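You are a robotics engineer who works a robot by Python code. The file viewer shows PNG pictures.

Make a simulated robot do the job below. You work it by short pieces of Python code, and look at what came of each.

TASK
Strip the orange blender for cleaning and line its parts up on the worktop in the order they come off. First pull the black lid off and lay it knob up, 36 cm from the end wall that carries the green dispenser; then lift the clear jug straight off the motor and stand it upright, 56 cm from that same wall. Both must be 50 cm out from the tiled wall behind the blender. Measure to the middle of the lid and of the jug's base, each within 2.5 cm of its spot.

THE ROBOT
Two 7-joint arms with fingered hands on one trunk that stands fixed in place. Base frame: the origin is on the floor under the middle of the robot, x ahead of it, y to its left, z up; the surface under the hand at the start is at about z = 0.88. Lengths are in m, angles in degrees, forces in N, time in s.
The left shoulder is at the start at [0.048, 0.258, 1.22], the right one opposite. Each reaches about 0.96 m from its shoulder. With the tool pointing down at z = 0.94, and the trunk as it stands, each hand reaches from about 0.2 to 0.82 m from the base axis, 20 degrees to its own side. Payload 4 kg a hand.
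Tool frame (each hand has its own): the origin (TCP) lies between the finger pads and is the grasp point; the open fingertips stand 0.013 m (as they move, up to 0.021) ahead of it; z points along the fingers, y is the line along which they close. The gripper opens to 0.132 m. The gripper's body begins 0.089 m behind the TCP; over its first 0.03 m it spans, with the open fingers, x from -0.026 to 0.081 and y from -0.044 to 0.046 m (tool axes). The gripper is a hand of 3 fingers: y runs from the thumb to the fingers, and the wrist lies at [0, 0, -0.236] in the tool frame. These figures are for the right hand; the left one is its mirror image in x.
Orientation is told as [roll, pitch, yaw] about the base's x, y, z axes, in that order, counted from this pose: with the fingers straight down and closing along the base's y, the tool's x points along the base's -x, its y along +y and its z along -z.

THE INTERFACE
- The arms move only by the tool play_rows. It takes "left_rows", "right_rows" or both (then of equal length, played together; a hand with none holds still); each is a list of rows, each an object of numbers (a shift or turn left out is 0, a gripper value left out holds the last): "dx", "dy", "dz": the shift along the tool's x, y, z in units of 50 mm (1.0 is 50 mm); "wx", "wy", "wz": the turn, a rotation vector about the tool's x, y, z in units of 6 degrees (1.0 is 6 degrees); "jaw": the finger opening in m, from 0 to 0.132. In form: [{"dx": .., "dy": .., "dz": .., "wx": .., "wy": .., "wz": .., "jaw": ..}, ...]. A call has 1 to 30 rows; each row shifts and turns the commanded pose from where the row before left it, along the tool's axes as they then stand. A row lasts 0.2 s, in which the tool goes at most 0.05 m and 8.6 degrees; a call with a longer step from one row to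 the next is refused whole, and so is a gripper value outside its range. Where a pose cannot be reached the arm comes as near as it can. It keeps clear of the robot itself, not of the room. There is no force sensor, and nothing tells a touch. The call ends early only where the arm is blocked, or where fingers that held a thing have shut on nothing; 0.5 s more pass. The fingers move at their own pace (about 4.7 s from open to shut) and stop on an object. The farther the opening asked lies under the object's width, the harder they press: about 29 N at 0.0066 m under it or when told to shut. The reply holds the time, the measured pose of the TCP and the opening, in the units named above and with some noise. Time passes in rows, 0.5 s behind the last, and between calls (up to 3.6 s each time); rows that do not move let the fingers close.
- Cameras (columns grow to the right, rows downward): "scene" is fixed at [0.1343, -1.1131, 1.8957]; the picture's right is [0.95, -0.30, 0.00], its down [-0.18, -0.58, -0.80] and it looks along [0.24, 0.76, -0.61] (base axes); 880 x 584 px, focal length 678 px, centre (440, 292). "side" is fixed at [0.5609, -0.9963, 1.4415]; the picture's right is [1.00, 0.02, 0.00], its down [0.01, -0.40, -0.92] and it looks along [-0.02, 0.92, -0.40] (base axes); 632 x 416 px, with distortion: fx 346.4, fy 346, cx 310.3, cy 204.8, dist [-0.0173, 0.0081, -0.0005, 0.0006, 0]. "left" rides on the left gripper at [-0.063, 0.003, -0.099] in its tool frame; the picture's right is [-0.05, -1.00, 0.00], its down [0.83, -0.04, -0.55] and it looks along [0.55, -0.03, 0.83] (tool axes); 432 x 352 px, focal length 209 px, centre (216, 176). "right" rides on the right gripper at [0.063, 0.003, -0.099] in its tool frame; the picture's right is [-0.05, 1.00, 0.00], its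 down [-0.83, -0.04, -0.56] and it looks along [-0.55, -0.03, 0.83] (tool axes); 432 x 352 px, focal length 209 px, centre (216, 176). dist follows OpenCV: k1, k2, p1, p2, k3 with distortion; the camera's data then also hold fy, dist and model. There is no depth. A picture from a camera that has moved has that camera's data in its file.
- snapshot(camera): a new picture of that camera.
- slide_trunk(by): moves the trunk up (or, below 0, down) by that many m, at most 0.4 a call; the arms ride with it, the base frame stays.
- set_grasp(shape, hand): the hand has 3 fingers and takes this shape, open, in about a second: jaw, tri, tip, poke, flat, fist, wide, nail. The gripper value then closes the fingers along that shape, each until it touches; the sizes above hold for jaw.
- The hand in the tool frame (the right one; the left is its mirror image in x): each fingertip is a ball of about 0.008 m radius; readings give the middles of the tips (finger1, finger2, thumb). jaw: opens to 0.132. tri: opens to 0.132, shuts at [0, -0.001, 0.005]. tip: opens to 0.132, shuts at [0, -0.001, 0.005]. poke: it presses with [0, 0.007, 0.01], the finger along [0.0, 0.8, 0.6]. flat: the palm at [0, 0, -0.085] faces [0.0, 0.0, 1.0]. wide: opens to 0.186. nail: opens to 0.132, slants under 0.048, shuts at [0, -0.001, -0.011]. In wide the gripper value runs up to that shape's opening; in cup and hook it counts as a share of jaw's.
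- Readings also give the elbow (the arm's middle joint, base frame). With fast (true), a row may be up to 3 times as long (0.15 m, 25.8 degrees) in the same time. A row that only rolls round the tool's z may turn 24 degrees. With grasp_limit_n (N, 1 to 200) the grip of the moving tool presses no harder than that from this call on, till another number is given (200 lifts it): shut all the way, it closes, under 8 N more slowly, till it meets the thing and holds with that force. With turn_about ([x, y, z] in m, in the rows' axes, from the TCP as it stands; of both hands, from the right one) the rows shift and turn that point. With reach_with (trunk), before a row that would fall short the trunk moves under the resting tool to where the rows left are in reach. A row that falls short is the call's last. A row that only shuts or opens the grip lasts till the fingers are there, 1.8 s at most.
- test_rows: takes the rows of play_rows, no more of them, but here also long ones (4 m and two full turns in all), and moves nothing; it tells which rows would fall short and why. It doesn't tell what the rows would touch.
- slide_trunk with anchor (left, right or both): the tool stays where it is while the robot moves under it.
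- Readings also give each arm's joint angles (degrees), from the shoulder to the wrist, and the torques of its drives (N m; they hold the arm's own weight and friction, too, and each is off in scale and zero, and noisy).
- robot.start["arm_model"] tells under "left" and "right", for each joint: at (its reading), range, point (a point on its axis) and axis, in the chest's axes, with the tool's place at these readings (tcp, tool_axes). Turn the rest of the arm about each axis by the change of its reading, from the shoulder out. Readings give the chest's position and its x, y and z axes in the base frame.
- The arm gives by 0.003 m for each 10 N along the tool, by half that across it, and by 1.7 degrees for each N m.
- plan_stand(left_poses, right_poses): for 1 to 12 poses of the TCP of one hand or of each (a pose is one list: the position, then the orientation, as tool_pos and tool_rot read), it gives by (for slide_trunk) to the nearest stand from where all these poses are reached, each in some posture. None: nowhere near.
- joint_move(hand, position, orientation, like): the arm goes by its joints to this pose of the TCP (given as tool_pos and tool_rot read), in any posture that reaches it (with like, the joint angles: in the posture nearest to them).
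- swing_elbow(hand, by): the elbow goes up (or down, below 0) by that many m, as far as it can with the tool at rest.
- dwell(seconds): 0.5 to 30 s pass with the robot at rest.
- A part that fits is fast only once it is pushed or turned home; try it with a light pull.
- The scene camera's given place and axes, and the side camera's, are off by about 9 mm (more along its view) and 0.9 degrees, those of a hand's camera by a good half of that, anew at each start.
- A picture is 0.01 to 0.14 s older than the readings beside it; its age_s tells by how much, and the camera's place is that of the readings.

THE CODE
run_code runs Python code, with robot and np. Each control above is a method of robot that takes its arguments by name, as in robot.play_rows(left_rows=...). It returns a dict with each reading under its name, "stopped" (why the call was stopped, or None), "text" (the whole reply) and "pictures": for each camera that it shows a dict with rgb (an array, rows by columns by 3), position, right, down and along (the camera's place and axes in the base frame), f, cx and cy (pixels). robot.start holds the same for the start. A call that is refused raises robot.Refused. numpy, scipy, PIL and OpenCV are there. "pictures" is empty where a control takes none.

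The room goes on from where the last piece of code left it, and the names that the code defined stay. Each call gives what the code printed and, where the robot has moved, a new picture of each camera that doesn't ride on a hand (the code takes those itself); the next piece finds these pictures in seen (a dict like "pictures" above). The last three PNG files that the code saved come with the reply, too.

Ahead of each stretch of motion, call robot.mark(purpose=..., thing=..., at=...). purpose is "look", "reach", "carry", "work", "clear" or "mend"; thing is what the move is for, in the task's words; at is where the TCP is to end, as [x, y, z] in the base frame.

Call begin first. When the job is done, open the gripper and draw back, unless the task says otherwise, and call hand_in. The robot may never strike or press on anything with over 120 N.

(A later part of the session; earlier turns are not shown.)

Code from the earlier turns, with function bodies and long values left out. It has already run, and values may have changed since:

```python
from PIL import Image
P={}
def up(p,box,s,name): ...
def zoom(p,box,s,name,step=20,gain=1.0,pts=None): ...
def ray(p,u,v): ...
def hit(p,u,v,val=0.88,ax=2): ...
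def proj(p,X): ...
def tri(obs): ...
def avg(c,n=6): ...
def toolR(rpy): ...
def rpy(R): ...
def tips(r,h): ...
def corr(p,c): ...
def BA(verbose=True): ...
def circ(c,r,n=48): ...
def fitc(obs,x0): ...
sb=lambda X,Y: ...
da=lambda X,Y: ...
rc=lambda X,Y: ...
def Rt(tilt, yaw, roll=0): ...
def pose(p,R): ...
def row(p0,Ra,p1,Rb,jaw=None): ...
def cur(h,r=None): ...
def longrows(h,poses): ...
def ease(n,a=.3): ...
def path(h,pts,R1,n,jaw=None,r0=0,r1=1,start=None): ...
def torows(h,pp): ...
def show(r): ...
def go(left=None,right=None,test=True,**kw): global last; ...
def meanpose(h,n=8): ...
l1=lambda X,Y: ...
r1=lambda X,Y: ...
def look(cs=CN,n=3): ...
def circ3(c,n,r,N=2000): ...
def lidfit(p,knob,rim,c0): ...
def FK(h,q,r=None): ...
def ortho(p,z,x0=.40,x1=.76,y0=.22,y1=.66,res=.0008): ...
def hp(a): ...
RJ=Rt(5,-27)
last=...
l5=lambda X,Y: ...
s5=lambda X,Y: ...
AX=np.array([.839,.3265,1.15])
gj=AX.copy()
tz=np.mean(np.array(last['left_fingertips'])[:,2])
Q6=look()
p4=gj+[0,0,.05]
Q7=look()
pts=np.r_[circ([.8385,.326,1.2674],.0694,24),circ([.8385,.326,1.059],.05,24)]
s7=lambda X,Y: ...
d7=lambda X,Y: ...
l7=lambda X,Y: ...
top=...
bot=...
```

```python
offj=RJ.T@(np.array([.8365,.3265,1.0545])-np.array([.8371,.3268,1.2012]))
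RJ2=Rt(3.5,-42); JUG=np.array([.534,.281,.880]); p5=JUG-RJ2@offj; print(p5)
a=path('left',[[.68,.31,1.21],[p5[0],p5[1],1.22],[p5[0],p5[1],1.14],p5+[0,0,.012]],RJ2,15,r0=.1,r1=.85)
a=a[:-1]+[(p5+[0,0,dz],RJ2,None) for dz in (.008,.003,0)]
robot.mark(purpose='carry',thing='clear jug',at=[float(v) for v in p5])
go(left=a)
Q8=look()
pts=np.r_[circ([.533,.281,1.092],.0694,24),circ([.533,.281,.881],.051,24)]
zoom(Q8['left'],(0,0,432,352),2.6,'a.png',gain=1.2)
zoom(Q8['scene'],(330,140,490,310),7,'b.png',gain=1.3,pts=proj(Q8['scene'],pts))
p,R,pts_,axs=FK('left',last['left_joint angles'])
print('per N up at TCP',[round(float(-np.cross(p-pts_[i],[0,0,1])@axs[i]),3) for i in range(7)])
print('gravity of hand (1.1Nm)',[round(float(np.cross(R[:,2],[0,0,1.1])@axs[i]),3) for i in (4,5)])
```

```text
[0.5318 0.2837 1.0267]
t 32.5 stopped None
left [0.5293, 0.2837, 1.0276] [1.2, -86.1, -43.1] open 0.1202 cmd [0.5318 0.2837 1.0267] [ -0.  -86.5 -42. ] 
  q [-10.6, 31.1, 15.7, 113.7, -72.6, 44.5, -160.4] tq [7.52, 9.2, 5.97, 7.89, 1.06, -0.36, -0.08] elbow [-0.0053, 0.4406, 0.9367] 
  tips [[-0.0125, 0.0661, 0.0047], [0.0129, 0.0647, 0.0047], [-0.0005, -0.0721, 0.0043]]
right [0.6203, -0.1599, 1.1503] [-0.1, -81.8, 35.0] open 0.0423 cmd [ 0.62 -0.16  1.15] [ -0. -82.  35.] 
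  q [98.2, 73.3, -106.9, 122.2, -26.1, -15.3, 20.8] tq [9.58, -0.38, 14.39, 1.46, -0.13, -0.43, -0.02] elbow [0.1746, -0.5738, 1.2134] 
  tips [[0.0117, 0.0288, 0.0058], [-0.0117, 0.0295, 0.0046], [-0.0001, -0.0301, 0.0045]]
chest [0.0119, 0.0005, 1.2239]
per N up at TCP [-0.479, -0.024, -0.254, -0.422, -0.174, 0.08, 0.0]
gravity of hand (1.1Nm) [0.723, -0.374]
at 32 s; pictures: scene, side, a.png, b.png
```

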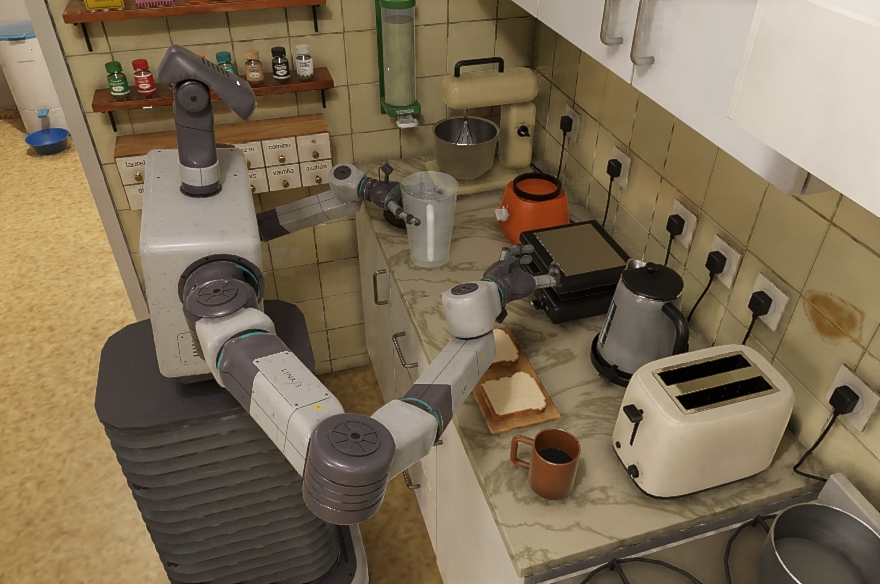

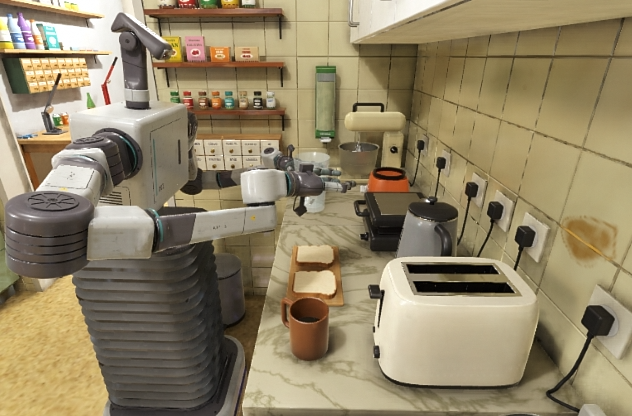

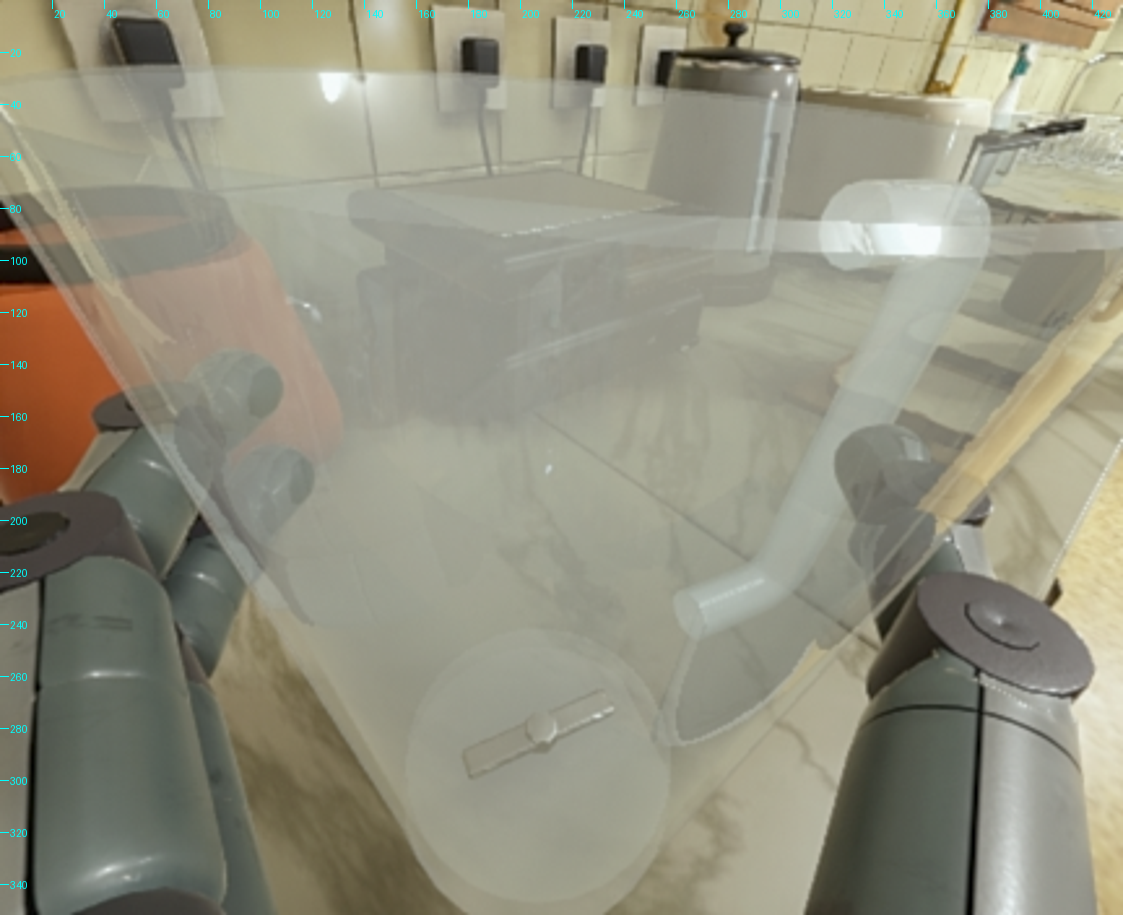

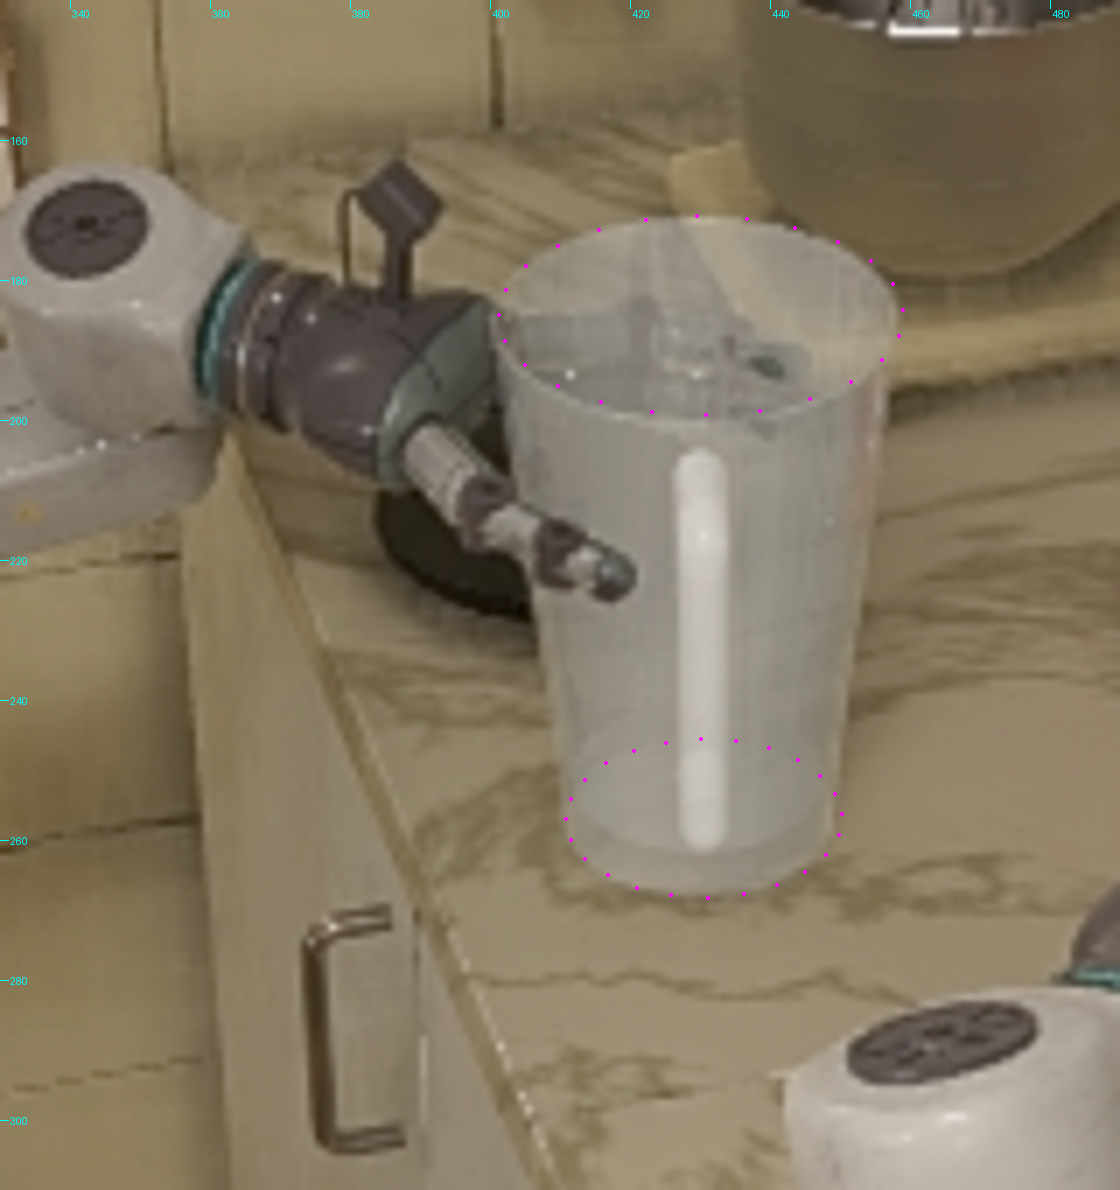

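```python
p6=np.array([.44,.35,1.20])
robot.mark(purpose='clear',thing='clear jug',at=[float(v) for v in p6])
go(left=[(p5,RJ2,.165)])
if last['left_opening']>.145:
    go(left=path('left',[p5-.075*RJ2[:,2],[.45,.35,1.08],p6],Rt(8,-36),10,.18,r0=.4))
Q9=look(n=5)
pts=np.r_[circ([.533,.281,.881],.051,24),circ([.533,.481,.897],.072,24)]
zoom(Q9['left'],(0,0,432,352),2.6,'a.png',gain=1.2,pts=proj(Q9['left'],pts))
zoom(Q9['scene'],(340,120,600,300),5,'b.png',gain=1.3,pts=proj(Q9['scene'],pts))
d=np.abs(Q9['scene']['rgb'].astype(float)-P['scene']['rgb']).clip(0,80)*3
Image.fromarray(d.astype(np.uint8)).save('c.png')
```

```text
t 34.1 stopped None
left [0.5295, 0.2836, 1.0272] [1.6, -86.3, -43.5] open 0.1644 cmd [0.5318 0.2837 1.0267] [ -0.  -86.5 -42. ] 
  q [-10.5, 31.0, 15.6, 113.6, -72.5, 44.5, -160.5] tq [6.27, 9.06, 5.53, 7.28, 0.79, -0.27, 0.04] elbow [-0.0052, 0.4396, 0.9357] 
  tips [[-0.0128, 0.0896, -0.0063], [0.0123, 0.0897, -0.0051], [0.0002, -0.0919, -0.0074]]
right [0.6203, -0.1601, 1.1502] [0.0, -81.8, 35.0] open 0.0423 cmd [ 0.62 -0.16  1.15] [ -0. -82.  35.] 
  q [98.2, 73.2, -106.8, 122.2, -26.1, -15.3, 20.8] tq [9.98, 0.08, 14.24, 1.68, -0.1, -0.46, -0.06] elbow [0.1746, -0.5738, 1.2134] 
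  tips [[0.0117, 0.0288, 0.0058], [-0.0117, 0.0295, 0.0046], [-0.0001, -0.0301, 0.0045]]
chest [0.0118, 0.0003, 1.2239]
t 36.4 stopped None
left [0.4365, 0.3499, 1.1996] [-0.7, -82.0, -34.9] open 0.1794 cmd [0.44 0.35 1.2 ] [  0. -82. -36.] 
  q [-26.7, 43.9, 53.1, 131.3, -68.2, 50.1, -129.5] tq [2.48, 11.55, 6.44, 2.96, 0.86, -0.74, 0.03] elbow [-0.0612, 0.5144, 1.019] 
  tips [[-0.0126, 0.0986, -0.0099], [0.0125, 0.0989, -0.0113], [0.0001, -0.0997, -0.013]]
right [0.6203, -0.1596, 1.1503] [0.0, -81.8, 35.2] open 0.0423 cmd [ 0.62 -0.16  1.15] [ -0. -82.  35.] 
  q [98.3, 73.2, -106.9, 122.2, -25.9, -15.3, 20.7] tq [10.2, 0.59, 13.99, 1.85, -0.04, -0.46, -0.11] elbow [0.1737, -0.5777, 1.212] 
  tips [[0.0117, 0.0288, 0.0058], [-0.0117, 0.0295, 0.0046], [-0.0001, -0.0301, 0.0045]]
chest [0.0115, 0.0007, 1.2234]
at 36 s; pictures: scene, side, a.png, b.png, c.png
```

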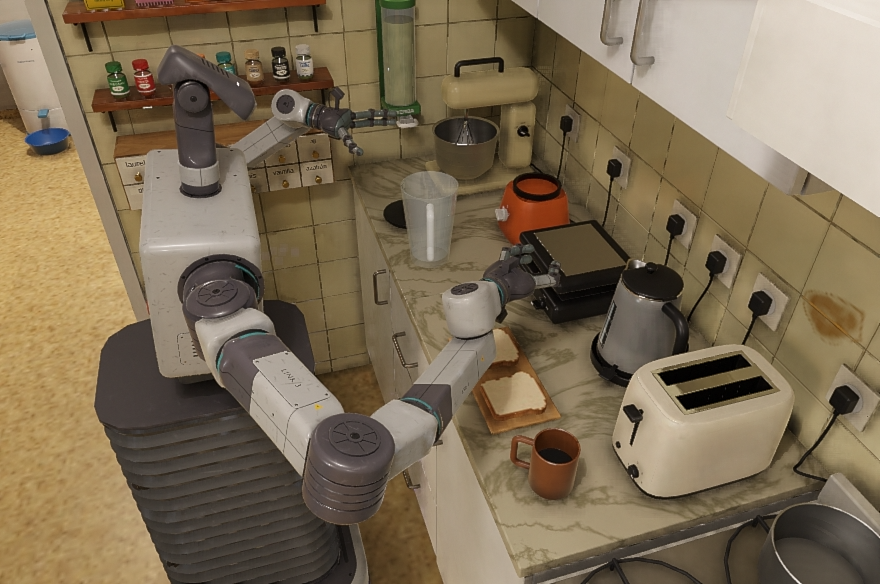

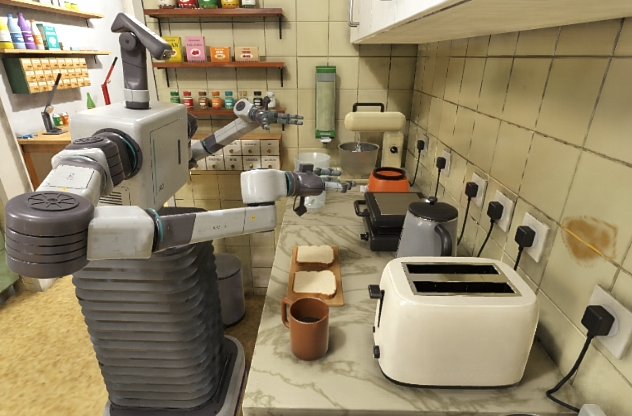

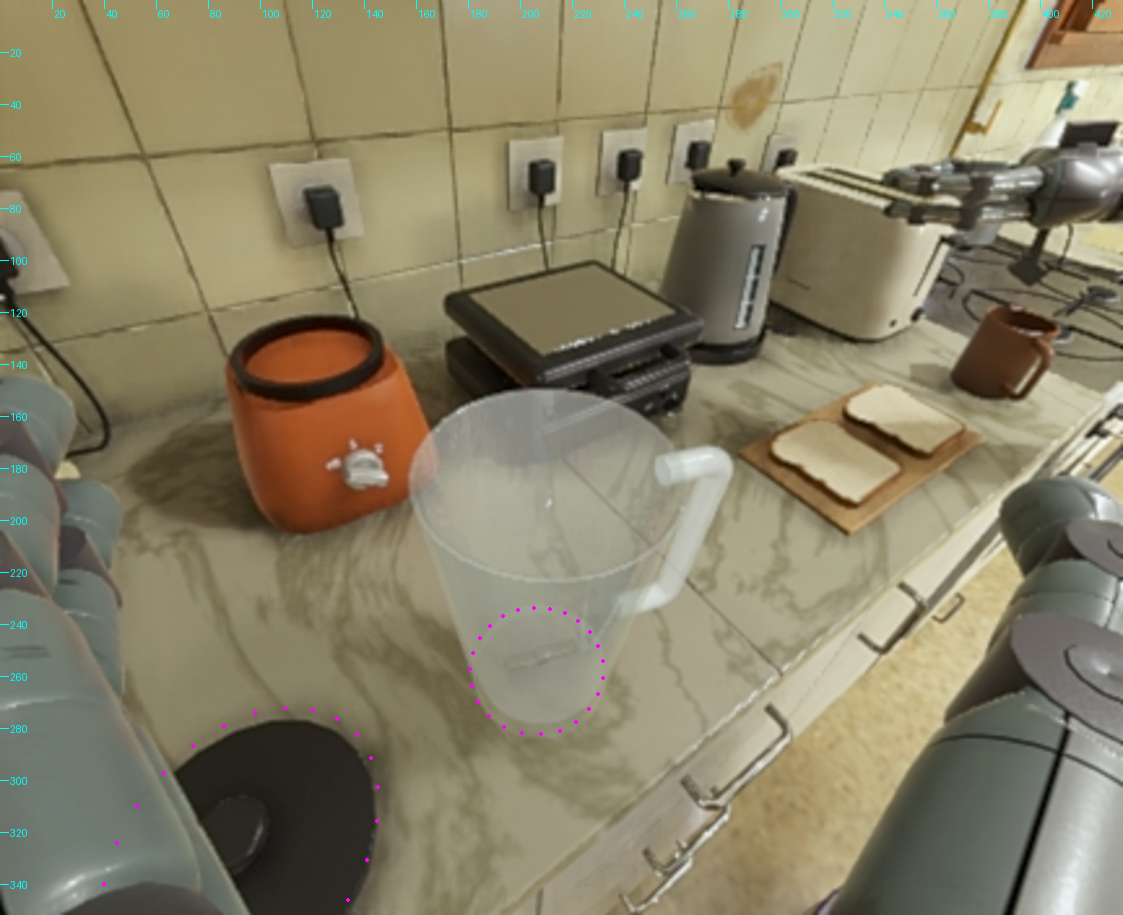

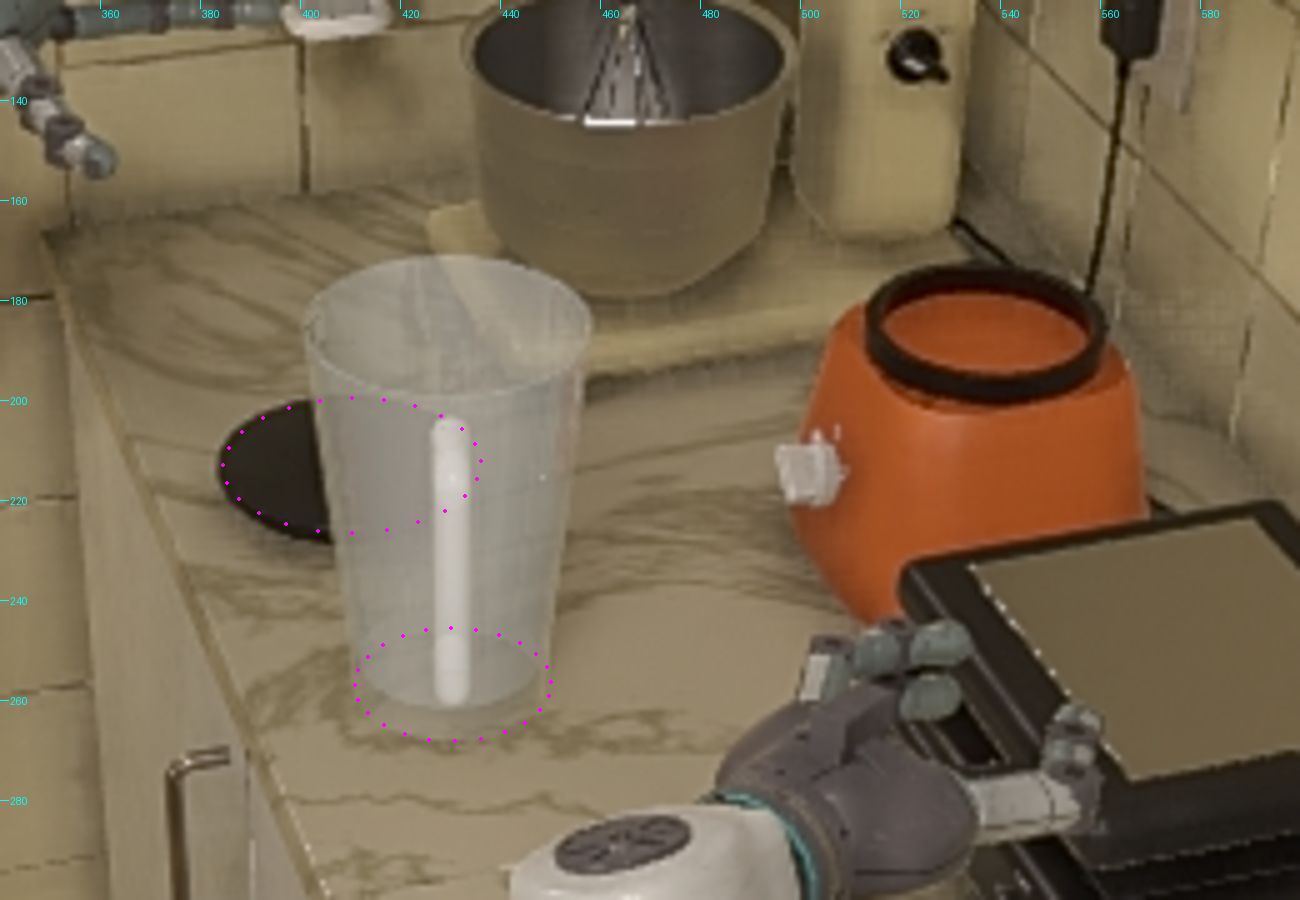

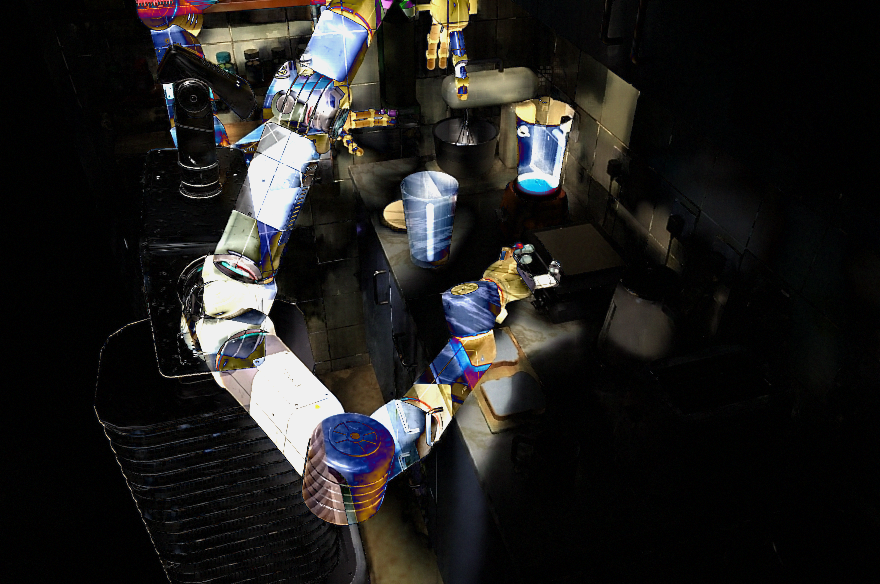

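Request:
hand_in()

```text
Handed in.
```

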